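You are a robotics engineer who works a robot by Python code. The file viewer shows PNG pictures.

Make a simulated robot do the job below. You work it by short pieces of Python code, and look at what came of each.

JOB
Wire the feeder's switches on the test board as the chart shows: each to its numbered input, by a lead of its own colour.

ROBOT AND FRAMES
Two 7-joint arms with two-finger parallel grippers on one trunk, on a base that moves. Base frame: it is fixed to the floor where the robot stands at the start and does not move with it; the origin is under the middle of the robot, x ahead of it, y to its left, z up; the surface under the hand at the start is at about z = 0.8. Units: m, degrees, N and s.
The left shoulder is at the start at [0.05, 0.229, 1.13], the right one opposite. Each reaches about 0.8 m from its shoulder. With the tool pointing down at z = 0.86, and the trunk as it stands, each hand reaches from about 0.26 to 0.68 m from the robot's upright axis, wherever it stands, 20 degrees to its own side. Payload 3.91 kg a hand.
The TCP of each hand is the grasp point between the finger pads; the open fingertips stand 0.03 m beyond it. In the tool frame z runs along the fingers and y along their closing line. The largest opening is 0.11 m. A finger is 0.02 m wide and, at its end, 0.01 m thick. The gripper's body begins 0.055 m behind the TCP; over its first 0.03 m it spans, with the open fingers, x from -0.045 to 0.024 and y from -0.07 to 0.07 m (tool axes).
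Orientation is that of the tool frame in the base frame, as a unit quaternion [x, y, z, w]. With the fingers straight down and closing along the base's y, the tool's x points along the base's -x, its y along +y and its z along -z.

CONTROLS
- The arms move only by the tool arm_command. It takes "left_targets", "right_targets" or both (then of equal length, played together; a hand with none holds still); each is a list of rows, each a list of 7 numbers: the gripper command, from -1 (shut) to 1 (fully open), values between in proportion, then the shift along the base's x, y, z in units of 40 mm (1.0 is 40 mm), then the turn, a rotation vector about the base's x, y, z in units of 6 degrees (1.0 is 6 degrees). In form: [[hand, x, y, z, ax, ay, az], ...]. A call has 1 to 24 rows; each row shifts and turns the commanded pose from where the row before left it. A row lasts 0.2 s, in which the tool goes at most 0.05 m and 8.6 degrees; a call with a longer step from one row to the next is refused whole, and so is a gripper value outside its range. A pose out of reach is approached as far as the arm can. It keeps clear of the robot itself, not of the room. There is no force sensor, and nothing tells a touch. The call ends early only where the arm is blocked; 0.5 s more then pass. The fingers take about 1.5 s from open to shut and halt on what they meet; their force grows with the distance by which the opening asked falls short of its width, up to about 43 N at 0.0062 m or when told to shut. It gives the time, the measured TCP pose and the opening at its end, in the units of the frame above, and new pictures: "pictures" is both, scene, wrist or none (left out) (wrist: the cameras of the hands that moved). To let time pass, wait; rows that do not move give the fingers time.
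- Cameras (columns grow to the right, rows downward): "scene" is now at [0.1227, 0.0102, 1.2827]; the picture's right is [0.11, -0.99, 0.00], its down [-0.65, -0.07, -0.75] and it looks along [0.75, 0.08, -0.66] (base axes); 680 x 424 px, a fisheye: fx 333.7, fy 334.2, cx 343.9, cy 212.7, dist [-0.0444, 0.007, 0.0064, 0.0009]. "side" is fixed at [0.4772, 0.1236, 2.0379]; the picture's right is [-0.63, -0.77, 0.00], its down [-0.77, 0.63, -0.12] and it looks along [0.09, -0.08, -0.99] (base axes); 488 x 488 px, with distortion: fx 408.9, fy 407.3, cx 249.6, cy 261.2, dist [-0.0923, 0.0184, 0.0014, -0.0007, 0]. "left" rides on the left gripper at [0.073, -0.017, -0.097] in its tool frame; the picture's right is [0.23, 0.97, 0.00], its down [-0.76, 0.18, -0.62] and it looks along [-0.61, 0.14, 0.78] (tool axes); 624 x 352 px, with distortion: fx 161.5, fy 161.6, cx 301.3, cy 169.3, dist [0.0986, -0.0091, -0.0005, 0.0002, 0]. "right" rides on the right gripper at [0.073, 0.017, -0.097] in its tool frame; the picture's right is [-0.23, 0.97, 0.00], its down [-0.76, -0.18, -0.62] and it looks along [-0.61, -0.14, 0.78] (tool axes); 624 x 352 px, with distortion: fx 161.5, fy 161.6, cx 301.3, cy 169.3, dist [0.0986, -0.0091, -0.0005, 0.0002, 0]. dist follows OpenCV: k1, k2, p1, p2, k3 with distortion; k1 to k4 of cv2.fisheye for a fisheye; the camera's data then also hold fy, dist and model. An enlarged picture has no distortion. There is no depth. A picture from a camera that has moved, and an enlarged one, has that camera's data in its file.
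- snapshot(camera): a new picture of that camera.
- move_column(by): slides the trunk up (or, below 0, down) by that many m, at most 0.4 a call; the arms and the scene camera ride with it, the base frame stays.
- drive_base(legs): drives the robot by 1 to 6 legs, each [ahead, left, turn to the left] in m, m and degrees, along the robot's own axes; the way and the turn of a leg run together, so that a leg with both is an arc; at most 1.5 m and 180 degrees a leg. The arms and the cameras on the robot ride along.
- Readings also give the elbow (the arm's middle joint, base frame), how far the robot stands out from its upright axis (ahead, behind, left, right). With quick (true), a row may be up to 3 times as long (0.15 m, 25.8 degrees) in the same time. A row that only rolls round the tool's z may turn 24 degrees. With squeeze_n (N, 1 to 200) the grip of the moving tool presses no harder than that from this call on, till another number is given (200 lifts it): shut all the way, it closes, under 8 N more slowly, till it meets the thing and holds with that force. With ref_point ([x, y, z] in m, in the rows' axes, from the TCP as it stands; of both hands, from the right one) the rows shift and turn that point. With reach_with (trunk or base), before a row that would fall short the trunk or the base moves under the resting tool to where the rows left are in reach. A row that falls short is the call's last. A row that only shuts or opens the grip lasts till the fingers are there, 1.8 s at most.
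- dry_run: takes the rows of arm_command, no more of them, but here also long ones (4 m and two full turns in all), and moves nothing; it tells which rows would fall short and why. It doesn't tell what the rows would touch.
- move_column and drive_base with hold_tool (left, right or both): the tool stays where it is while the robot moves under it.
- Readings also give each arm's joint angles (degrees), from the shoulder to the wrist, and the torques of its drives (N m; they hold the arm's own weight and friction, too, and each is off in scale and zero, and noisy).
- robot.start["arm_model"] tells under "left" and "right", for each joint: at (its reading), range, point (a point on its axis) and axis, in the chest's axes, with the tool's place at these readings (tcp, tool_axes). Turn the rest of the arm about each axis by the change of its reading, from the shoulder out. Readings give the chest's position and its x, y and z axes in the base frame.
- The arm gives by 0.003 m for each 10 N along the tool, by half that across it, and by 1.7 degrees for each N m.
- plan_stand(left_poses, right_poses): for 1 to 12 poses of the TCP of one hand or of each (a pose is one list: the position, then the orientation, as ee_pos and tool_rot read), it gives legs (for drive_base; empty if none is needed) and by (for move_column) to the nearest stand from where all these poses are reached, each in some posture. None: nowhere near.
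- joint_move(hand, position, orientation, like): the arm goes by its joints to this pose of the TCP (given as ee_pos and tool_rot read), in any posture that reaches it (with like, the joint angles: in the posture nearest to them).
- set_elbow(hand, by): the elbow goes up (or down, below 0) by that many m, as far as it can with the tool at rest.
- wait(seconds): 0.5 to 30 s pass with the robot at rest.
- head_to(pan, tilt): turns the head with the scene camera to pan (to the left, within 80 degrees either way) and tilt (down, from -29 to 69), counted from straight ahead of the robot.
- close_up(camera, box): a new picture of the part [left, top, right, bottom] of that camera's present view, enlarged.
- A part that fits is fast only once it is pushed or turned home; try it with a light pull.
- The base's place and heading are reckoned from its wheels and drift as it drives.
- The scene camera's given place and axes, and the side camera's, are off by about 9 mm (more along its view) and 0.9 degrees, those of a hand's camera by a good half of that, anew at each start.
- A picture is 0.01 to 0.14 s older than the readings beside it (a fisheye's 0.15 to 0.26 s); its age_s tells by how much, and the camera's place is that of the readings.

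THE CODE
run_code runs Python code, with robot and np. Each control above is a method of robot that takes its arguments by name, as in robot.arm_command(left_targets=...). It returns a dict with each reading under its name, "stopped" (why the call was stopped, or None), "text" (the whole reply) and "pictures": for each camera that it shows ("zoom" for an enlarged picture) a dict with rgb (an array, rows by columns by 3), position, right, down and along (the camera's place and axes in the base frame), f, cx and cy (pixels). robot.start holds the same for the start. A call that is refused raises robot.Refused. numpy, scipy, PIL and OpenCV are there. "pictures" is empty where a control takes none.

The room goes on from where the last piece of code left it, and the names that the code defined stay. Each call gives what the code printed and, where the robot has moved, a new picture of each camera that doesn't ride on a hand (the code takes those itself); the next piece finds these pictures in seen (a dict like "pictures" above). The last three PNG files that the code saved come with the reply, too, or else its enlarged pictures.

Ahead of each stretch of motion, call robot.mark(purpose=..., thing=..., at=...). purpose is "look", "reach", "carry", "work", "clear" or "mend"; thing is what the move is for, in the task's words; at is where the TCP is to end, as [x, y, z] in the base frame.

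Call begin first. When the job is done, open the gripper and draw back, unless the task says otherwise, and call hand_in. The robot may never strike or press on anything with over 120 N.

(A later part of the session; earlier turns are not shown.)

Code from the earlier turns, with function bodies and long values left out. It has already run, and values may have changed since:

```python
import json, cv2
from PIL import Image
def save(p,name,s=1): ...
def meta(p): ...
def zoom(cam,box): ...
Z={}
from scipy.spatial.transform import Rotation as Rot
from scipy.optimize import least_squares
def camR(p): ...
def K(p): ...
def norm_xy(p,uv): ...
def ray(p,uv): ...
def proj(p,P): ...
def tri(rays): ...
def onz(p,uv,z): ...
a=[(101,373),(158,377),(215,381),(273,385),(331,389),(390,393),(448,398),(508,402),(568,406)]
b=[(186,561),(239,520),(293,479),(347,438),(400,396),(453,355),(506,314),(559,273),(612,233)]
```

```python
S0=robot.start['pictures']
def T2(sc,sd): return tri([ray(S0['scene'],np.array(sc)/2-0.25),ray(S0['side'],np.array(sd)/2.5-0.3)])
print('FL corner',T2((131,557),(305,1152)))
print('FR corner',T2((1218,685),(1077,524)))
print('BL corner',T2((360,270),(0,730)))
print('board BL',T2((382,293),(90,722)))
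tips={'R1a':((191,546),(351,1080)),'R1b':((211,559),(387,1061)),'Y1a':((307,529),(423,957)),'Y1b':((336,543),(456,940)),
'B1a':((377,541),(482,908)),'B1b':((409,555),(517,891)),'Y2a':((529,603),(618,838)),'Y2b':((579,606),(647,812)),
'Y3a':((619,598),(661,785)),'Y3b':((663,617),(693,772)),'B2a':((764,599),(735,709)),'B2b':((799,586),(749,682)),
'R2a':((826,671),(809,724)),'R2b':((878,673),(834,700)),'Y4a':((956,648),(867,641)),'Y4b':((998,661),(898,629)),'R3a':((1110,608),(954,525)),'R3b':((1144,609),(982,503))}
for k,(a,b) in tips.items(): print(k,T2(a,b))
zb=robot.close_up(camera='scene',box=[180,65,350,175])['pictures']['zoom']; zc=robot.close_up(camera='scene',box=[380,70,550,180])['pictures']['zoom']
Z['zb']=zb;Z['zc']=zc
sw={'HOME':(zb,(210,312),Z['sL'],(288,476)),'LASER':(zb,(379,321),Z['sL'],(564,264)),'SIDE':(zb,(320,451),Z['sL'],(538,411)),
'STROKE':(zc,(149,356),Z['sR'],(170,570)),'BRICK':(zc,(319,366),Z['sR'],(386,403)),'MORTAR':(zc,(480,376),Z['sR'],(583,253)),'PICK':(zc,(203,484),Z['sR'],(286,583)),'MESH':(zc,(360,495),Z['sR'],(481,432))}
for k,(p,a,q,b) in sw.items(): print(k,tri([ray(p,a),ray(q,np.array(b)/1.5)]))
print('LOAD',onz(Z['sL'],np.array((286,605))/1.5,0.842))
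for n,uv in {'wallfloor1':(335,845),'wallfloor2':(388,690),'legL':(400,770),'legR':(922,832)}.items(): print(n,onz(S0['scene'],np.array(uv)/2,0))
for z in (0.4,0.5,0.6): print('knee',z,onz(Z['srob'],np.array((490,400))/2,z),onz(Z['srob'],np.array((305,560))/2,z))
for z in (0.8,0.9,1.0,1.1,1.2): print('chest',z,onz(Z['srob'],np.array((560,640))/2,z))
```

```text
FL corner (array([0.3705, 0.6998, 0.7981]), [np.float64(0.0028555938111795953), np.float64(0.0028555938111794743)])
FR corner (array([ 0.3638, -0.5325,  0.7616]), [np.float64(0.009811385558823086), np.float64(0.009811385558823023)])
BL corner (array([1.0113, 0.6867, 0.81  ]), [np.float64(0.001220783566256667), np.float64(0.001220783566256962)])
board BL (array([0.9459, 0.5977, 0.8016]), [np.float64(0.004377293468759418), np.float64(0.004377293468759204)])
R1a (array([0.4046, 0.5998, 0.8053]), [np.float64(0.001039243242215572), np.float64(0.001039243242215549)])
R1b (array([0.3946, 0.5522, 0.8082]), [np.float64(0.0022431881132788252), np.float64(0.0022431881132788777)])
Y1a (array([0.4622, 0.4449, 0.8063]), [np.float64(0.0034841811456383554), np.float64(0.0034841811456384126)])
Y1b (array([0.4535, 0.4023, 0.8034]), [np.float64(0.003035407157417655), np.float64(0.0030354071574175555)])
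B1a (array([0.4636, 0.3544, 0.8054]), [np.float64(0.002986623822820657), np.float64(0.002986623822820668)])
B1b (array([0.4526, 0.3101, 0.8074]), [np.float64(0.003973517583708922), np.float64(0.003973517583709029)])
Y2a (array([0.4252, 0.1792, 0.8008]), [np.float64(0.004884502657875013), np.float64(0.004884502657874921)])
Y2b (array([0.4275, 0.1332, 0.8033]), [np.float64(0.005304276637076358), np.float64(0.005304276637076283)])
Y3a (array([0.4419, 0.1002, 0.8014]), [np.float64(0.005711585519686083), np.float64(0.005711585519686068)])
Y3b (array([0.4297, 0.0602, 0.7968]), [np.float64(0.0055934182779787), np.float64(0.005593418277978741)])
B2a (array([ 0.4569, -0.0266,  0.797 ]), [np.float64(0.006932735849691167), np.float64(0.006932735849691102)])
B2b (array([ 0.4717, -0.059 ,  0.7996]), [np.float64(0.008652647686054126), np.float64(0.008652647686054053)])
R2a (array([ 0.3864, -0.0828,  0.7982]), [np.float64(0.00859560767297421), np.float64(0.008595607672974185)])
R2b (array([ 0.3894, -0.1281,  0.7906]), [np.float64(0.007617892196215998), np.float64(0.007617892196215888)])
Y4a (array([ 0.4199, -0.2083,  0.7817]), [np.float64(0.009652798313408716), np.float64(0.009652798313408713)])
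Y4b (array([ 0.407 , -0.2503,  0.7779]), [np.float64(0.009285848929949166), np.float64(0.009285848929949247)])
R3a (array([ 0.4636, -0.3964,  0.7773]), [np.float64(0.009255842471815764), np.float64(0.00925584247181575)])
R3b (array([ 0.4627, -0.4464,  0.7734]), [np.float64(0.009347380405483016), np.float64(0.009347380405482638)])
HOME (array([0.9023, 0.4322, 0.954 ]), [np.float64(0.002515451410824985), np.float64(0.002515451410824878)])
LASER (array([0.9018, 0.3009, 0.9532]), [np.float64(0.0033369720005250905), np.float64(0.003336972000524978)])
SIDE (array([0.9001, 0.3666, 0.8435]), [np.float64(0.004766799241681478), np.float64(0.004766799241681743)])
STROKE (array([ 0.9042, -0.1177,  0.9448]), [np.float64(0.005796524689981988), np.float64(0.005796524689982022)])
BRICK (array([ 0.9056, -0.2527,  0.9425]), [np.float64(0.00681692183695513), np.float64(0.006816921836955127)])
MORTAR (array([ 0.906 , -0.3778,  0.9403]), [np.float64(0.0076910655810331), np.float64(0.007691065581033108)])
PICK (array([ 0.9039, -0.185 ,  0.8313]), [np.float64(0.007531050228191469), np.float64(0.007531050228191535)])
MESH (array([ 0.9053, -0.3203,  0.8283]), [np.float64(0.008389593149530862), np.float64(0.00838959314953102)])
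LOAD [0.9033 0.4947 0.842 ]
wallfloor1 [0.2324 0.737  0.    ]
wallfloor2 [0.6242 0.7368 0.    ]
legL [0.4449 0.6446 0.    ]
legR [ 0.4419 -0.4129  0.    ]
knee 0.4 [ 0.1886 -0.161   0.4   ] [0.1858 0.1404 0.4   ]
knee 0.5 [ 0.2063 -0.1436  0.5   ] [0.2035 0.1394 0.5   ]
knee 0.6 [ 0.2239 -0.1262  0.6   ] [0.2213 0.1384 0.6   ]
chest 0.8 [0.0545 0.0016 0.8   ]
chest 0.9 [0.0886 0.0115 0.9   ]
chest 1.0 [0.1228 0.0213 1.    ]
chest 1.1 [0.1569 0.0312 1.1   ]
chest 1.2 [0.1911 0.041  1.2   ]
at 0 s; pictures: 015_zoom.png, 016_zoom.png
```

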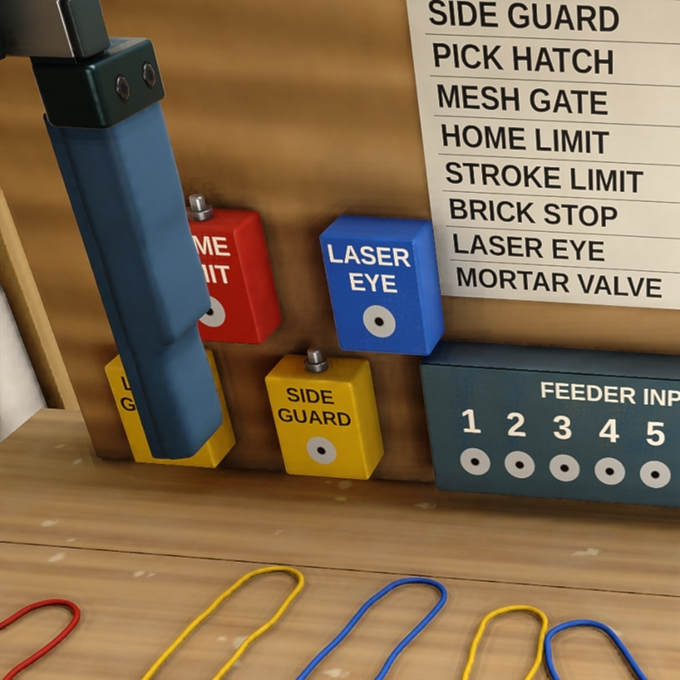

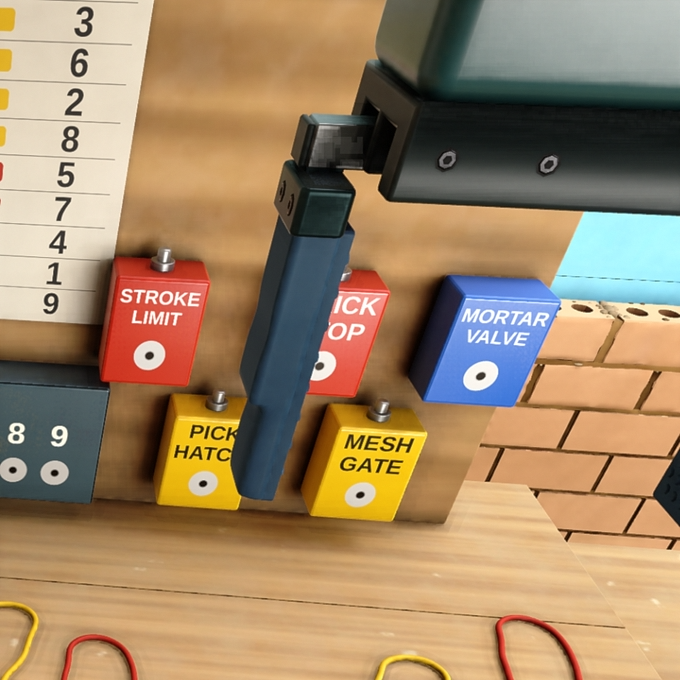

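```python
AM=robot.start['arm_model']
def rodr(a,t):
    a=np.asarray(a,float);a=a/np.linalg.norm(a)
    Kx=np.array([[0,-a[2],a[1]],[a[2],0,-a[0]],[-a[1],a[0],0]])
    return np.eye(3)+np.sin(t)*Kx+(1-np.cos(t))*Kx@Kx
def fk(h,q,full=False):
    m=AM[h];R=np.eye(3);t=np.zeros(3);pts=[];axs=[]
    for i in range(7):
        p=np.array(m['point'][i]);a=np.array(m['axis'][i])
        pts.append(R@p+t);axs.append(R@a)
        Ri=rodr(a,np.radians(q[i]-m['at'][i]))
        t=R@(p-Ri@p)+t;R=R@Ri
    P=R@np.array(m['tcp'])+t;Rt=R@np.array(m['tool_axes']).T
    if full: return P,Rt,np.array(pts),np.array(axs)
    return P,Rt
def toolR(yaw,th):
    # pin points along yaw (deg); fingers tilt th from vertical toward the pin; camera on the pin side
    d=np.array([np.cos(np.radians(yaw)),np.sin(np.radians(yaw)),0]);u=np.array([0,0,1.]);t=np.radians(th)
    z=d*np.sin(t)-u*np.cos(t);x=d*np.cos(t)+u*np.sin(t)
    return np.array([x,np.cross(z,x),z]).T
def ik(h,P,R,q0,it=60):
    lo,hi=np.array(AM[h]['range']).T;q=np.array(q0,float)
    for _ in range(it):
        p,r,pts,ax=fk(h,q,True)
        e=np.r_[P-p,0.2*Rot.from_matrix(R@r.T).as_rotvec()]
        if np.linalg.norm(e)<2e-4: return q,True
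        J=np.vstack([np.cross(ax,p-pts).T,0.2*ax.T])
        w=np.ones(7)
        for _2 in range(3):
            Jw=J*w;dq=w*(Jw.T@np.linalg.solve(Jw@Jw.T+1e-5*np.eye(6),e))
            bad=((q>=hi-1e-6)&(dq>0))|((q<=lo+1e-6)&(dq<0))
            if not bad.any():break
            w[bad]=0
        dq=np.degrees(dq);dq*=min(1,20/max(1e-9,np.abs(dq).max()))
        q=np.clip(q+dq,lo,hi)
    return q,False
rng=np.random.default_rng(0)
def sols(h,P,R,n=40):
    lo,hi=np.array(AM[h]['range']).T;out=[]
    for _ in range(n):
        q,ok=ik(h,P,R,rng.uniform(lo,hi))
        if ok: out.append((min((q-lo).min(),(hi-q).min()),q,fk(h,q,True)[2][3]))
    return sorted(out,key=lambda a:-a[0])
chest=np.array([0.17,0.05,1.13])
for th in (40,45):
  for nm,G,yaw in [('R1',(0.43,0.6,0.81),190),('B1',(0.49,0.33,0.81),190),('Y2',(0.46,0.14,0.81),190),('LOAD',(0.87,0.495,0.84),0),('in6',(0.87,0.056,0.84),0),('HOME',(0.87,0.43,0.95),0)]:
    R=toolR(yaw,th);P=np.array(G)-0.03*R[:,2]-chest
    s=sols('left',P,R,25)
    print(th,nm,len(s))
    for m,q,e in s[:3]: print('    ',round(m),np.round(q),np.round(e+chest,2))
```

```text
40 R1 10
     30 [  82.    9.  109.   73. -125.  -85.  -65.] [0.52 0.35 1.08]
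     29 [ 80.   8. 107.  73.  57.  86. 114.] [0.52 0.34 1.07]
     24 [ 75.   7. 100.  73.  65.  91. 111.] [0.51 0.34 1.05]
40 B1 9
     17 [ 75.  56. -97.  95. 110. -98.  48.] [0.4  0.53 1.08]
     11 [  65.   56.  -83.   95.  105. -104.   50.] [0.39 0.53 1.05]
     7 [  57.   55.  -73.   95.  -79.  108. -129.] [0.39 0.52 1.03]
40 Y2 9
     30 [  89.   29. -117.  100.  125.  -75.   67.] [0.5  0.41 1.11]
     20 [  96.   25. -127.  100.  -46.   68. -119.] [0.51 0.39 1.15]
     5 [  47.   29.  -62.  100.   94. -110.   79.] [0.43 0.41 0.95]
40 LOAD 11
     50 [ 79.  48. -96.  52. -92.  35.   7.] [0.44 0.5  1.09]
     50 [  70.   47.  -75.   52. -104.   41.    5.] [0.43 0.49 1.06]
     50 [ 73.  48. -83.  52. -99.  39.   6.] [0.43 0.5  1.07]
40 in6 8
     25 [  77.    2.  -91.   51. -135.   58.   63.] [0.52 0.27 1.06]
     25 [  73.    2.  -82.   51.   38.  -61. -121.] [0.52 0.27 1.04]
     23 [  86.    0. -110.   51.   60.  -50. -110.] [0.53 0.26 1.1 ]
40 HOME 17
     56 [  85.   49.  -83.   67. -108.   53.   22.] [0.44 0.5  1.11]
     42 [  97.   49. -105.   67.  -97.   45.   24.] [0.44 0.5  1.15]
     18 [ 58.   2.  27.  67.  -6. -85. 154.] [0.49 0.3  0.98]
45 R1 7
     26 [  85.   13.  118.   68. -138.  -84.  -58.] [0.52 0.36 1.1 ]
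     24 [ 78.  10. 107.  68.  54.  91. 117.] [0.51 0.35 1.06]
     6 [ 59.   9.  81.  68.  82. 109. 109.] [0.48 0.34 0.98]
45 B1 13
     19 [  95.   48. -128.   90.  -54.   89. -141.] [0.44 0.5  1.14]
     19 [  82.   52. -109.   90.  118.  -96.   44.] [0.42 0.51 1.1 ]
     7 [  62.   53.  -80.   90.  -74.  108. -132.] [0.4  0.52 1.04]
45 Y2 6
     29 [  77.   31. -103.   95.  120.  -86.   69.] [0.49 0.42 1.06]
     24 [  91.   26. -123.   95.  -45.   74. -120.] [0.51 0.4  1.13]
     22 [  93.   25. -125.   95.  -43.   73. -122.] [0.51 0.39 1.13]
45 LOAD 14
     55 [  70.   50.  -81.   57. -105.   33.   11.] [0.42 0.51 1.06]
     55 [  73.   51.  -86.   57. -102.   32.   11.] [0.42 0.51 1.07]
     54 [  64.   49.  -69.   57. -110.   37.    9.] [0.42 0.5  1.04]
45 in6 9
     26 [  82.    3. -105.   55. -134.   53.   75.] [0.53 0.27 1.08]
     25 [  79.    3.  -98.   55. -139.   55.   72.] [0.52 0.28 1.07]
     24 [  87.    1. -116.   55.   54.  -48. -100.] [0.53 0.27 1.11]
45 HOME 18
     50 [  82.   52.  -81.   72. -114.   49.   26.] [0.42 0.51 1.1 ]
     24 [ 104.   49. -119.   72.   82.  -34. -148.] [0.43 0.5  1.17]
     24 [ 102.   50. -116.   72.   80.  -36. -148.] [0.43 0.51 1.17]
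at 0 s; pictures: none, as the robot has not moved
```

```python
SZ={'scene':(680,424),'side':(488,488),'left':(624,352),'right':(624,352)}
def zat(cam,pic,P,half):
    u,v=proj(pic,P)[0];W,H=SZ[cam]
    l=int(round(min(max(u-half,0),W-2*half)));t=int(round(min(max(v-half,0),H-2*half)))
    return zoom(cam,[l,t,l+2*half,t+2*half])
P=np.array([0.415,-0.105,0.80])
za=zat('scene',S0['scene'],P,35);zs=zat('side',S0['side'],P,25);zr=zat('right',S0['right'],P,30)
save(za,'a.png');save(zs,'b.png',1.5);save(zr,'c.png')
for z in (za,zs,zr): print(meta(z),z['rgb'].shape)
```

```text
{'position': array([0.1227, 0.0102, 1.2827]), 'right': array([ 0.1095, -0.994 ,  0.    ]), 'down': array([-0.6526, -0.0719, -0.7543]), 'along': array([ 0.7498,  0.0826, -0.6565]), 'f': 2536.7, 'cx': -392.3, 'cy': -557.7, 'age_s': 0.191} (680, 680, 3)
{'position': array([0.4772, 0.1236, 2.0379]), 'right': array([-0.6331, -0.774 ,  0.    ]), 'down': array([-0.7683,  0.6284, -0.1218]), 'along': array([ 0.0943, -0.0771, -0.9926]), 'f': 3951.9, 'cx': -449.3, 'cy': 70.3, 'age_s': 0.019} (488, 488, 3)
{'position': array([ 0.3229, -0.1124,  1.263 ]), 'right': array([ 0.2271,  0.9739, -0.0016]), 'down': array([ 0.7611, -0.1764,  0.6241]), 'along': array([ 0.6076, -0.143 , -0.7813]), 'f': 1015.6, 'cx': 240.1, 'cy': 709.5, 'age_s': 0.038} (350, 624, 3)
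at 0 s; pictures: a.png, b.png, c.png
```

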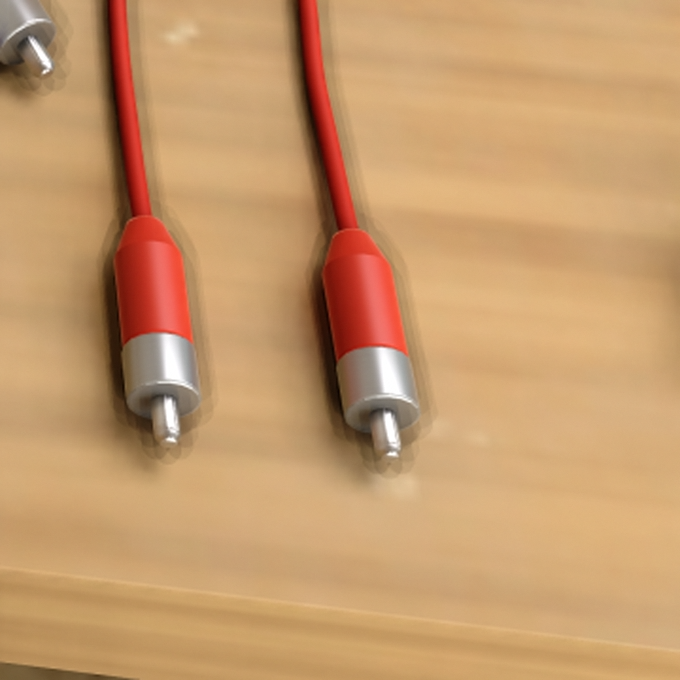

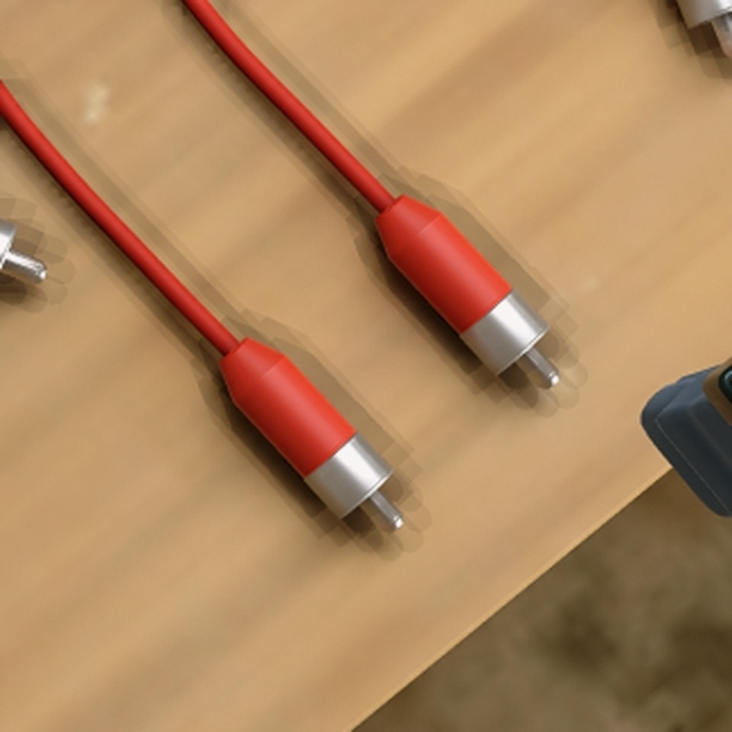

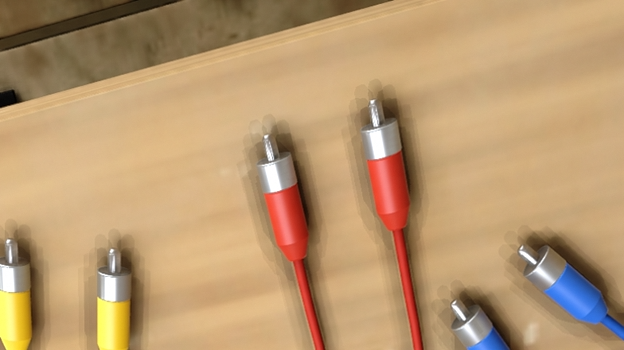

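```python
from scipy.ndimage import map_coordinates, gaussian_filter
from PIL import ImageDraw
def unit(v): v=np.asarray(v,float); return v/np.linalg.norm(v)
def dvec(yaw,pit=0): 
    y,p=np.radians([yaw,pit]); return np.array([np.cos(y)*np.cos(p),np.sin(y)*np.cos(p),np.sin(p)])
PD=dict(r=0.007,rp=0.002,Lp=0.010,Lc=0.012,Lb=0.034,Le=0.042,re=0.0035)
def feat(p):
    if '_ft' not in p:
        a=gaussian_filter(np.asarray(p['rgb'],float),(0.7,0.7,0));s=a.sum(2,keepdims=True)+25
        p['_ft']=np.dstack([a/s,np.log(s[...,0])])
    return p['_ft']
def meta(p): return {k:v for k,v in p.items() if k not in('rgb','_ft')}
def plug_pts(p,F,d,parts,PD=PD):
    # 3D edge points, with a second point a little outward of each (for the normal)
    C=np.array(p['position']);out=[]
    def frame(s):
        A=F+d*s;v=C-A;vp=v-d*(v@d);D=np.linalg.norm(vp);e1=vp/D;return A,e1,np.cross(d,e1),D
    def sil(ss,rf,tag):
        for s in ss:
            A,e1,e2,D=frame(s);r=rf(s);c=r/D
            for sg in(-1,1):
                n=e1*c+sg*e2*np.sqrt(1-c*c);out.append((A+r*n,d,n,tag))
    r=PD['r']
    if 'body' in parts: sil(np.linspace(-PD['Lb']+.002,-PD['Lc']-.002,9),lambda s:r,'body')
    if 'collar' in parts: sil(np.linspace(-PD['Lc']+.0015,-.0015,6),lambda s:r,'collar')
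    if 'pin' in parts: sil(np.linspace(.004,.008,5),lambda s:PD['rp'],'pin')
    def ring(s,rr,angs,tag,sg):
        A,e1,e2,D=frame(s)
        for a in np.radians(angs):
            n=e1*np.cos(a)+e2*np.sin(a);out.append((A+rr*n,-e1*np.sin(a)+e2*np.cos(a),d*sg,tag))
    if 'ring' in parts: ring(-PD['Lc'],r,np.linspace(-60,60,13),'ring',1)
    if 'front' in parts:
        A,e1,e2,D=frame(0);fr=(C-A)@d>0
        if fr: ring(0,r,[115,125,135,-115,-125,-135],'front',1)
        else: ring(0,r,[30,40,50,60,-30,-40,-50,-60],'front',1)
    if 'tip' in parts:
        A,e1,e2,D=frame(PD['Lp']-PD['rp']);v=unit(C-A);n=unit(d-v*(d@v))
        for a in np.radians([-25,0,25]):
            m=n*np.cos(a)+np.cross(v,n)*np.sin(a);out.append((A+PD['rp']*m,np.cross(v,m),m,'tip'))
    X=np.array([o[0] for o in out]);T=np.array([o[1] for o in out]);N=np.array([o[2] for o in out])
    return X,T,N,[o[3] for o in out]
def pproj(p,X):
    c=(X-np.array(p['position']))@p.setdefault('_R',camR(p)); return c[:,:2]/c[:,2:]*p['f']+[p['cx'],p['cy']]
def edge_search(p,uv,n,rad,wl=0.03):
    ft=feat(p);t=np.arange(-rad,rad+.01,0.25);tg=np.c_[-n[:,1],n[:,0]]
    prof=0
    for k in(-1.5,0,1.5):
        S=uv[:,None,:]+t[None,:,None]*n[:,None,:]+k*tg[:,None,:]
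        prof=prof+np.stack([map_coordinates(ft[...,c],[S[...,1],S[...,0]],order=1,mode='nearest') for c in range(4)],-1)/3
    prof[...,3]*=wl
    g=np.linalg.norm(prof[:,8:]-prof[:,:-8],axis=-1);tt=t[4:-4]
    gw=g*np.exp(-0.5*(tt/(0.9*rad))**2);i=gw.argmax(1);off=[];st=[]
    for k,j in enumerate(i):
        lo,hi=max(0,j-5),min(len(tt),j+6);w=np.clip(g[k,lo:hi]-0.6*g[k,j],0,None)+1e-12
        off.append((w*tt[lo:hi]).sum()/w.sum());st.append(g[k,j])
    H,W=ft.shape[:2];ins=(uv[:,0]>3)&(uv[:,0]<W-4)&(uv[:,1]>3)&(uv[:,1]<H-4)
    return np.array(off),np.array(st)*ins
ALLP=('body','collar','pin','ring','front','tip')
def plug_edges(p,F,d,parts,radmm,PD=PD):
    X,T,N,tags=plug_pts(p,F,d,parts,PD);uv=pproj(p,X);t=pproj(p,X+1e-4*T)-uv;t/=np.linalg.norm(t,axis=1,keepdims=True)
    n=np.c_[-t[:,1],t[:,0]];n*=np.sign(((pproj(p,X+1e-4*N)-uv)*n).sum(1))[:,None]
    sc=p['f']/((F-np.array(p['position']))@p['_R'][:,2])/1000
    off,st=edge_search(p,uv,n,max(2.5,radmm*sc))
    return dict(e=uv+off[:,None]*n,n=n,w=np.clip((st-0.012)/0.03,0,1),sc=sc,tags=tags)
def fit_plug(ps,F,yaw,pit=0,parts=ALLP,prior=None,rads=(2.5,1.5,1,.7),PD=PD):
    x=np.r_[np.array(F)*1000,yaw,pit];x0=x.copy()
    if not isinstance(parts,list): parts=[parts]*len(ps)
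    for rad in rads:
        E=[plug_edges(p,x[:3]/1000,dvec(*x[3:]),pa,rad,PD) for p,pa in zip(ps,parts)]
        def res(x,data=False):
            r=[((pproj(p,plug_pts(p,x[:3]/1000,dvec(*x[3:]),pa,PD)[0])-e['e'])*e['n']).sum(1)/e['sc']*e['w']/0.15 for p,e,pa in zip(ps,E,parts)]
            if data: return np.concatenate(r)
            r.append(prior(x) if prior else np.r_[(x[:3]-x0[:3])/10,(x[3]-x0[3])/20,(x[4]-x0[4])/1.0])
            return np.concatenate(r)
        nd=sum(len(e['w']) for e in E)
        def rob(x):
            r=res(x);r[:nd]=np.sign(r[:nd])*np.sqrt(2*np.log1p(r[:nd]**2/2));return r
        x=least_squares(rob,x,max_nfev=25,method='lm' if False else 'trf').x
    r=res(x,True)*0.15;w=np.concatenate([e['w'] for e in E])
    return dict(F=x[:3]/1000,yaw=x[3],pit=x[4],d=dvec(*x[3:]),med=float(np.median(np.abs(r[w>0.5]))) if (w>.5).any() else 9,n=int(((w>.5)&(np.abs(r)<.3)).sum()),E=E,r=r)
def crop_overlay(p,F,d,size=220,mm=70,parts=ALLP,E=None):
    X=plug_pts(p,F,d,parts)[0];uv=pproj(p,X);c=pproj(p,(F-0.012*d)[None])[0]
    sc=p['f']/((F-np.array(p['position']))@p['_R'][:,2])/1000;k=size/(mm*sc)
    M=np.array([[k,0,size/2-k*c[0]],[0,k,size/2-k*c[1]]]);im=cv2.warpAffine(np.ascontiguousarray(p['rgb'],dtype=np.uint8),M,(size,size),flags=cv2.INTER_CUBIC)
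    for q in uv: cv2.circle(im,tuple(np.round((q*k+M[:,2])*16).astype(int)),14,(0,255,0),-1,cv2.LINE_AA,4)
    return im
def grid(ims,nc,name):
    h,w=ims[0].shape[:2];nr=-(-len(ims)//nc);G=np.zeros((nr*h,nc*w,3),np.uint8)
    for i,m in enumerate(ims): G[i//nc*h:i//nc*h+h,i%nc*w:i%nc*w+w]=m
    Image.fromarray(G).save(name)
def cmask(rgb,col):
    hsv=cv2.cvtColor(np.ascontiguousarray(rgb,dtype=np.uint8),cv2.COLOR_RGB2HSV).astype(float);h,s,v=hsv[...,0]*2,hsv[...,1]/255,hsv[...,2]/255
    if col=='R': return ((h<14)|(h>345))&(s>0.55)&(v>0.25)
    if col=='B': return (h>205)&(h<235)&(s>0.5)&(v>0.33)
    if col=='Y': return (h>40)&(h<62)&(s>0.62)&(v>0.45)
def find_plugs(p,col,z):
    # coarse: blobs of the coloured body, with the silver end telling the direction
    H,W=p['rgb'].shape[:2];P0=onz(p,(W/2,H/2),z);sc=p['f']/((P0-np.array(p['position']))@camR(p)[:,2])/1000
    m=cmask(p['rgb'],col).astype(np.uint8);m=cv2.morphologyEx(m,cv2.MORPH_CLOSE,np.ones((3,3),np.uint8));k=int(7.5*sc)|1
    o=cv2.morphologyEx(m,cv2.MORPH_OPEN,cv2.getStructuringElement(cv2.MORPH_ELLIPSE,(k,k)))
    n,lab,st,ce=cv2.connectedComponentsWithStats(o);out=[]
    hsv=cv2.cvtColor(np.ascontiguousarray(p['rgb'],dtype=np.uint8),cv2.COLOR_RGB2HSV);sil=((hsv[...,1]<55)&(hsv[...,2]>60)).astype(float)
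    for i in range(1,n):
        if st[i,4]<120*sc*sc or st[i,4]>900*sc*sc: continue
        C=onz(p,ce[i],z);best=[]
        for yaw in np.arange(0,360,3.):
            d=dvec(yaw);e=np.cross(d,[0,0,1]);g=np.array([(a,b) for a in(.017,.02,.023) for b in(-.005,-.002,.002,.005)]);g2=np.array([(a,b) for a in(-.009,-.004,.004,.009) for b in(-.005,.005)])
            u1=pproj(p,C+g[:,:1]*d+g[:,1:]*e);u2=pproj(p,C+g2[:,:1]*d+g2[:,1:]*e)
            best.append(map_coordinates(sil,[u1[:,1],u1[:,0]],order=1).mean()+map_coordinates(m.astype(float),[u2[:,1],u2[:,0]],order=1).mean())
        b=np.array(best);b=gaussian_filter(b,2,mode='wrap');yaw=3.*b.argmax()
        out.append((C+0.0255*dvec(yaw),yaw,b.max()))
    return out
rough={k:T2(a,b)[0] for k,(a,b) in tips.items()}
ZP0={}
for cam,half in(('scene',35),('side',25)):
    for k,P in rough.items(): ZP0[cam,k]=zat(cam,S0[cam],P+[0.025,0,0],half)
FIT0={}
for cam in('scene','side'):
    ims=[]
    for k,P in rough.items():
        p=ZP0[cam,k];c=find_plugs(p,k[0],P[2])
        tipuv=np.array(tips[k][0])/2-.25 if cam=='scene' else np.array(tips[k][1])/2.5-.3
        Pt=onz(S0[cam],tipuv,P[2])
        F,yaw,s=min(c,key=lambda a:np.linalg.norm(a[0]+0.01*dvec(a[1])-Pt))
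        f=fit_plug([p],F,yaw);FIT0[cam,k]=f;ims.append(crop_overlay(p,f['F'],f['d']))
        print(cam,k,f['F'],round(f['yaw'],1),round(f['pit'],1),round(f['med'],3),f['n'])
    grid(ims,6,cam+'.png')
```

```text
scene R1a [0.4089 0.6006 0.8079] 165.5 -1.0 0.081 53
scene R1b [0.3991 0.5543 0.8098] 165.2 -1.5 0.073 53
Traceback (most recent call last):
  File "code10", line 125, in <module>
    F,yaw,s=min(c,key=lambda a:np.linalg.norm(a[0]+0.01*dvec(a[1])-Pt))
            ~~~^^^^^^^^^^^^^^^^^^^^^^^^^^^^^^^^^^^^^^^^^^^^^^^^^^^^^^^^
ValueError: min() iterable argument is empty
at 0 s; pictures: 053_zoom.png, 054_zoom.png, 055_zoom.png
```

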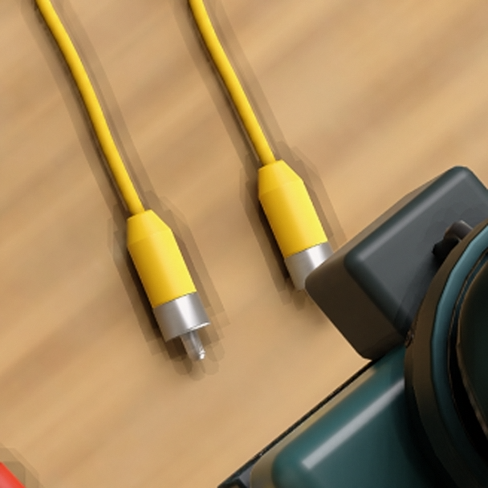

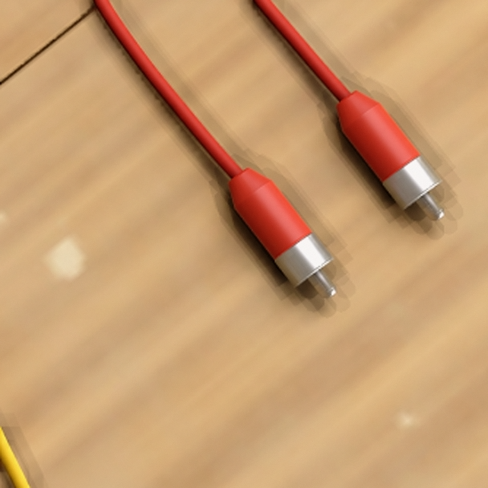

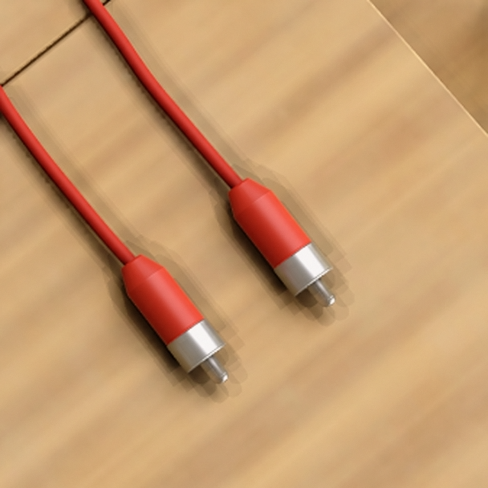

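```python
p=ZP0['scene','Y1a'];save(p,'a.png');print(meta(p))
Image.fromarray(cmask(p['rgb'],'Y').astype(np.uint8)*255).save('b.png')
grid(ims,2,'c.png')
```

```text
{'position': array([0.1227, 0.0102, 1.2827]), 'right': array([ 0.1095, -0.994 ,  0.    ]), 'down': array([-0.6526, -0.0719, -0.7543]), 'along': array([ 0.7498,  0.0826, -0.6565]), 'f': 2085.0, 'cx': 1687.7, 'cy': 17.6, 'age_s': 0.191}
at 0 s; pictures: a.png, b.png, c.png
```

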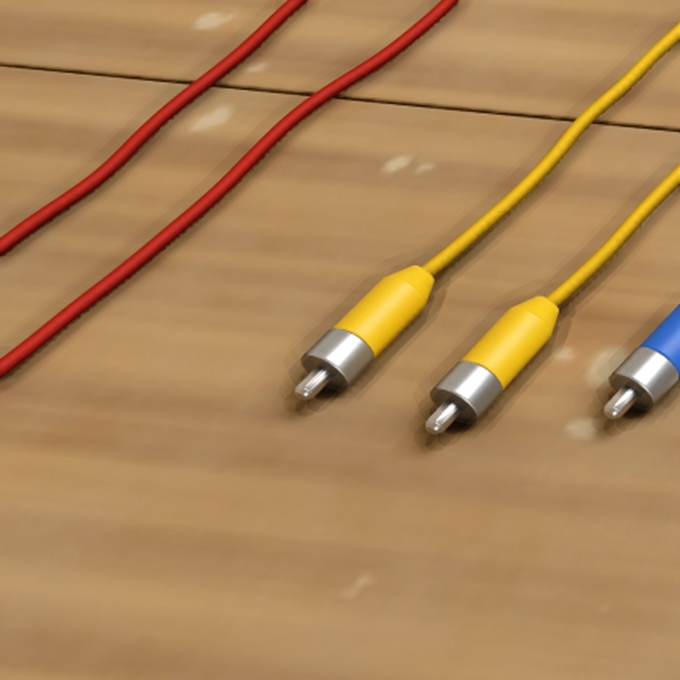

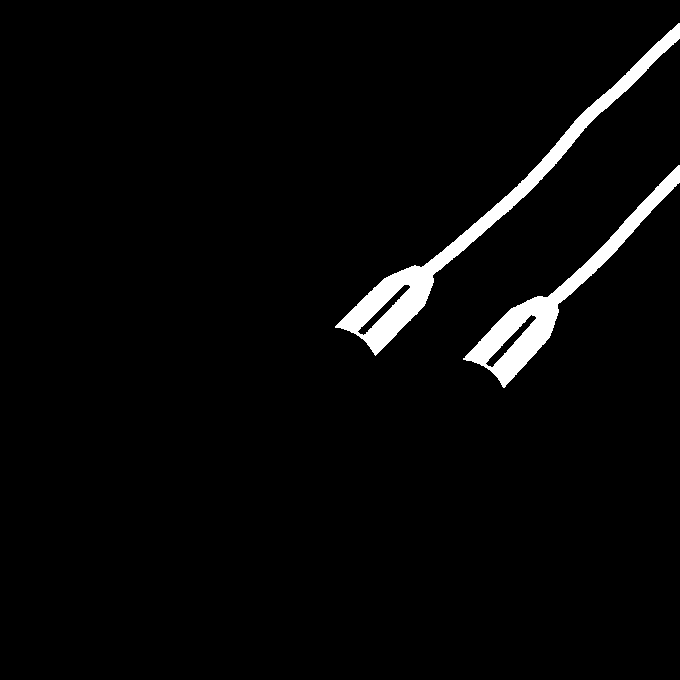

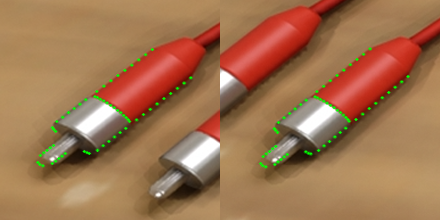

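```python
def find_plugs(p,col,z):
    H,W=p['rgb'].shape[:2];P0=onz(p,(W/2,H/2),z);sc=p['f']/((P0-np.array(p['position']))@camR(p)[:,2])/1000
    el=lambda mm:cv2.getStructuringElement(cv2.MORPH_ELLIPSE,(int(mm*sc)|1,)*2)
    m=cv2.morphologyEx(cmask(p['rgb'],col).astype(np.uint8),cv2.MORPH_CLOSE,el(5))
    o=cv2.morphologyEx(m,cv2.MORPH_OPEN,el(8.5))
    n,lab,st,ce=cv2.connectedComponentsWithStats(o);out=[]
    hsv=cv2.cvtColor(np.ascontiguousarray(p['rgb'],dtype=np.uint8),cv2.COLOR_RGB2HSV);sil=((hsv[...,1]<55)&(hsv[...,2]>60)).astype(float);mf=m.astype(float)
    g=np.array([(a,b) for a in(.017,.02,.023) for b in(-.005,-.002,.002,.005)]);g2=np.array([(a,b) for a in(-.009,-.004,.004,.009) for b in(-.006,-.005,.005,.006)])
    for i in range(1,n):
        if st[i,4]<120*sc*sc or st[i,4]>1500*sc*sc: continue
        C=onz(p,ce[i],z);best=[]
        for yaw in np.arange(0,360,3.):
            d=dvec(yaw);e=np.cross(d,[0,0,1])
            u1=pproj(p,C+g[:,:1]*d+g[:,1:]*e);u2=pproj(p,C+g2[:,:1]*d+g2[:,1:]*e)
            best.append(map_coordinates(sil,[u1[:,1],u1[:,0]],order=1).mean()+map_coordinates(mf,[u2[:,1],u2[:,0]],order=1).mean())
        b=gaussian_filter(np.array(best),2,mode='wrap');yaw=3.*b.argmax()
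        out.append((C+0.0255*dvec(yaw),yaw,b.max()))
    return out
for cam in('scene','side'):
    ims=[]
    for k,P in rough.items():
        p=ZP0[cam,k];c=find_plugs(p,k[0],P[2])
        tipuv=np.array(tips[k][0])/2-.25 if cam=='scene' else np.array(tips[k][1])/2.5-.3
        Pt=onz(S0[cam],tipuv,P[2])
        F,yaw,s=min(c,key=lambda a:np.linalg.norm(a[0]+0.01*dvec(a[1])-Pt))
        f=fit_plug([p],F,yaw);FIT0[cam,k]=f;ims.append(crop_overlay(p,f['F'],f['d']))
        print(cam,k,f['F'],round(f['yaw'],1),round(f['pit'],1),round(f['med'],3),f['n'])
    grid(ims,6,cam+'.png')
```

```text
scene R1a [0.4089 0.6006 0.8079] 165.5 -1.0 0.081 53
scene R1b [0.3991 0.5543 0.8099] 165.1 -1.5 0.072 53
scene Y1a [0.4564 0.4364 0.8191] 169.1 0.1 0.069 50
scene Y1b [0.4479 0.392  0.8207] 169.6 0.4 0.064 52
scene B1a [0.4694 0.356  0.8061] 164.8 -1.4 0.083 53
scene B1b [0.4577 0.3115 0.8089] 164.8 -1.1 0.087 48
scene Y2a [0.4334 0.185  0.8001] 182.5 -0.9 0.165 44
scene Y2b [0.421  0.133  0.8267] 183.5 -0.1 0.176 33
scene Y3a [0.4369 0.1016 0.8147] 162.8 -0.2 0.141 47
scene Y3b [0.4332 0.0614 0.8076] 162.7 -0.2 0.062 32
scene B2a [ 0.4456 -0.0149  0.8198] 220.6 -0.2 0.061 45
scene B2b [ 0.46   -0.0451  0.8216] 208.3 0.3 0.057 43
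scene R2a [ 0.3949 -0.0738  0.7954] 182.5 -0.8 0.101 45
scene R2b [ 0.3985 -0.1187  0.7926] 183.1 -0.1 0.101 43
Traceback (most recent call last):
  File "code12", line 26, in <module>
    F,yaw,s=min(c,key=lambda a:np.linalg.norm(a[0]+0.01*dvec(a[1])-Pt))
            ~~~^^^^^^^^^^^^^^^^^^^^^^^^^^^^^^^^^^^^^^^^^^^^^^^^^^^^^^^^
ValueError: min() iterable argument is empty
at 0 s; pictures: none, as the robot has not moved
```

```python
p=ZP0['scene','Y4a'];save(p,'a.png')
Image.fromarray(cmask(p['rgb'],'Y').astype(np.uint8)*255).save('b.png')
grid(ims,5,'c.png')
```

```text
at 0 s; pictures: a.png, b.png, c.png
```

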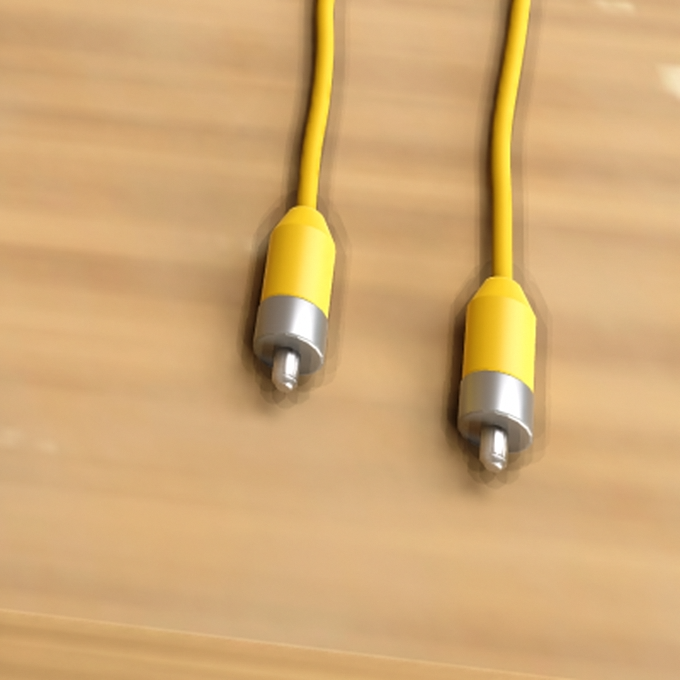

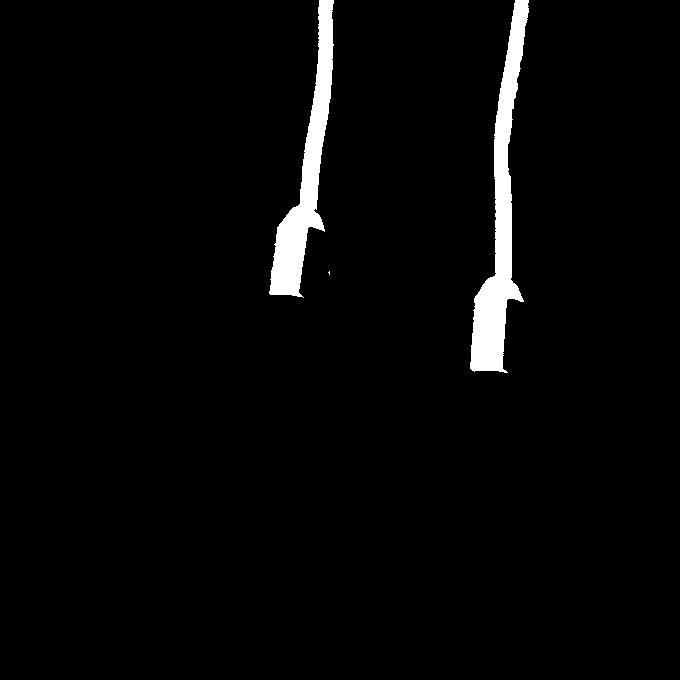

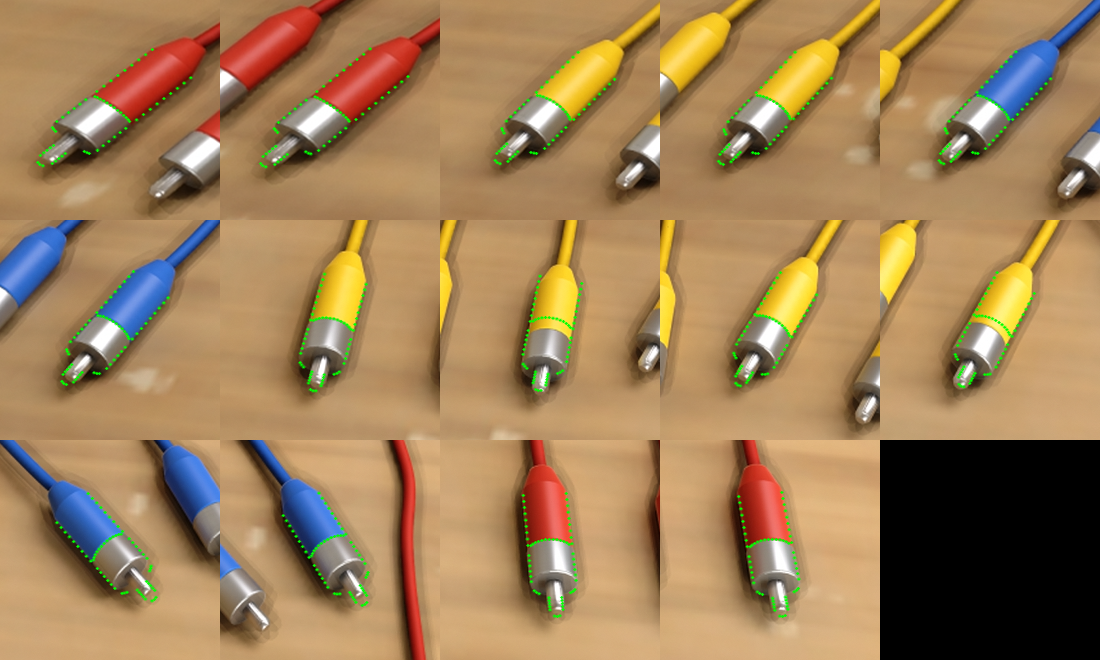

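```python
def cmask(rgb,col):
    hsv=cv2.cvtColor(np.ascontiguousarray(rgb,dtype=np.uint8),cv2.COLOR_RGB2HSV_FULL).astype(float);h,s,v=hsv[...,0]*360/256,hsv[...,1]/255,hsv[...,2]/255
    if col=='R': return ((h<14)|(h>345))&(s>0.5)&(v>0.2)
    if col=='B': return (h>208)&(h<235)&(s>0.5)&(v>0.33)
    if col=='Y': return (((h>41.5)&(h<62)&(s>0.45))|((h>37)&(h<62)&(s>0.74)))&(v>0.45)
def coarse(p,col,F,yaw,pit=0,ds=6,dl=3,dyaw=9):
    m=gaussian_filter(cmask(p['rgb'],col).astype(float),1);hsv=cv2.cvtColor(np.ascontiguousarray(p['rgb'],dtype=np.uint8),cv2.COLOR_RGB2HSV);sil=gaussian_filter(((hsv[...,1]<60)&(hsv[...,2]>45)).astype(float),1)
    best=(-9,);C=np.array(p['position'])
    for y in yaw+np.arange(-dyaw,dyaw+.1,3):
        d=dvec(y,pit);v=C-F;e1=unit(v-d*(v@d));e2=np.cross(d,e1)
        sf=lambda s,a,r=0.007:d*(s+.012)+r*(e1*np.cos(np.radians(a))+e2*np.sin(np.radians(a)))
        A=np.array([sf(s,a) for s in(-.013,-.015,-.022,-.031) for a in(-55,-25,25,55)]);B=np.array([sf(s,a) for s in(-.011,-.009,-.003) for a in(-55,-25,25,55)]);O=np.array([sf(s,a,.0083) for s in(-.015,-.022,-.031) for a in(-90,90)])
        el=np.cross(dvec(y),[0,0,1])
        for a in np.arange(-ds,ds+.1,1):
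            for b in np.arange(-dl,dl+.1,1):
                Q=F-.012*dvec(yaw,pit)+(a*d+b*el)/1000
                g=lambda im,X:map_coordinates(im,pproj(p,Q+X).T[::-1],order=1).mean()
                s=g(m,A)+g(sil,B)-g(m,B)-0.7*g(m,O)
                if s>best[0]: best=(s,Q+.012*d,y)
    return best[1],best[2],best[0]
def flat_prior(F,yaw,zs=0.3,ps=0.1,pit=0): 
    return lambda x:np.r_[(x[:2]-F[:2]*1000)/10,(x[2]-F[2]*1000)/zs,(x[3]-yaw)/20,(x[4]-pit)/ps]
def locate(p,col,Pguess,z):
    c=find_plugs(p,col,z)
    F,yaw,s=min(c,key=lambda a:np.linalg.norm(a[0][:2]-Pguess[:2]))
    F,yaw,s=coarse(p,col,F,yaw)
    return fit_plug([p],F,yaw,prior=flat_prior(F,yaw),rads=(1.5,1,.7))
for cam in('scene','side'):
    ims=[]
    for k,P in rough.items():
        p=ZP0[cam,k]
        tipuv=np.array(tips[k][0])/2-.25 if cam=='scene' else np.array(tips[k][1])/2.5-.3
        f=locate(p,k[0],onz(S0[cam],tipuv,0.8)+[.01,0,0],0.8);FIT0[cam,k]=f;ims.append(crop_overlay(p,f['F'],f['d']))
        print(cam,k,f['F'],round(f['yaw'],1),round(f['pit'],1),round(f['med'],3),f['n'])
    grid(ims,6,cam+'.png')
```

```text
scene R1a [0.4137 0.6103 0.8001] 166.7 -0.0 0.109 55
scene R1b [0.405  0.5655 0.8001] 167.0 -0.0 0.12 53
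scene Y1a [0.4709 0.4541 0.8001] 168.0 -0.0 0.151 55
scene Y1b [0.4633 0.4091 0.8001] 168.2 -0.0 0.153 49
scene B1a [0.4739 0.3602 0.8001] 166.0 -0.0 0.113 55
scene B1b [0.4641 0.3171 0.8001] 165.7 -0.0 0.123 46
scene Y2a [0.4335 0.185  0.8   ] 182.7 -0.0 0.163 44
scene Y2b [0.435  0.1399 0.8001] 183.4 -0.0 0.217 38
scene Y3a [0.4474 0.1044 0.8001] 162.6 -0.0 0.175 41
scene Y3b [0.4358 0.0639 0.8001] 160.8 -0.0 0.165 45
scene B2a [ 0.4602 -0.0158  0.8001] 221.4 -0.0 0.17 42
scene B2b [ 0.4768 -0.0477  0.8001] 209.8 -0.0 0.184 42
scene R2a [ 0.3923 -0.073   0.7999] 182.2 -0.0 0.138 41
scene R2b [ 0.3939 -0.1164  0.8001] 182.6 -0.0 0.201 37
scene Y4a [ 0.4196 -0.1931  0.8   ] 161.8 -0.0 0.103 40
scene Y4b [ 0.4053 -0.2341  0.8001] 161.9 -0.0 0.172 43
scene R3a [ 0.4595 -0.3708  0.8001] 178.0 -0.0 0.185 43
scene R3b [ 0.4561 -0.4139  0.8001] 178.4 -0.0 0.155 45
side R1a [0.409  0.5967 0.8   ] 168.4 -0.0 0.124 40
side R1b [0.4009 0.553  0.8   ] 168.5 -0.0 0.108 42
side Y1a [0.468  0.4428 0.8   ] 169.6 -0.0 0.195 43
side Y1b [0.4609 0.3982 0.8   ] 169.8 -0.0 0.179 42
side B1a [0.4721 0.3499 0.8   ] 166.7 -0.0 0.199 46
side B1b [0.4629 0.3071 0.8   ] 166.8 -0.0 0.179 33
side Y2a [0.433  0.1738 0.8   ] 183.5 -0.0 0.162 44
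side Y2b [0.4353 0.1281 0.8   ] 184.2 -0.0 0.162 42
side Y3a [0.4482 0.0929 0.8   ] 163.5 -0.0 0.122 42
side Y3b [0.437  0.0517 0.8   ] 161.4 -0.0 0.115 41
side B2a [ 0.4622 -0.0301  0.8   ] 222.0 -0.0 0.128 45
side B2b [ 0.4796 -0.0626  0.8   ] 208.9 -0.0 0.18 51
side R2a [ 0.3936 -0.0894  0.8   ] 183.5 -0.0 0.108 50
side R2b [ 0.3955 -0.1341  0.8   ] 183.1 -0.0 0.082 44
side Y4a [ 0.4224 -0.213   0.8   ] 161.8 -0.0 0.111 41
side Y4b [ 0.4083 -0.2549  0.8   ] 160.9 -0.0 0.064 33
Traceback (most recent call last):
  File "code14", line 28, in locate
    return fit_plug([p],F,yaw,prior=flat_prior(F,yaw),rads=(1.5,1,.7))
  File "code10", line 79, in fit_plug
    x=least_squares(rob,x,max_nfev=25,method='lm' if False else 'trf').x
      ~~~~~~~~~~~~~^^^^^^^^^^^^^^^^^^^^^^^^^^^^^^^^^^^^^^^^^^^^^^^^^^^
  File "code10", line 78, in rob
    r=res(x);r[:nd]=np.sign(r[:nd])*np.sqrt(2*np.log1p(r[:nd]**2/2));return r
  File "code10", line 72, in res
    r=[((pproj(p,plug_pts(p,x[:3]/1000,dvec(*x[3:]),pa,PD)[0])-e['e'])*e['n']).sum(1)/e['sc']*e['w']/0.15 for p,e,pa in zip(ps,E,parts)]
         ~~~~~~~~~~~~~~~~~~~~~~~~~~~~~~~~~~~~~~~~~~~~~~~~~~~~~^~~~~~~
ValueError: operands could not be broadcast together with shapes (62,2) (64,2)
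at 0 s; pictures: scene.png
```

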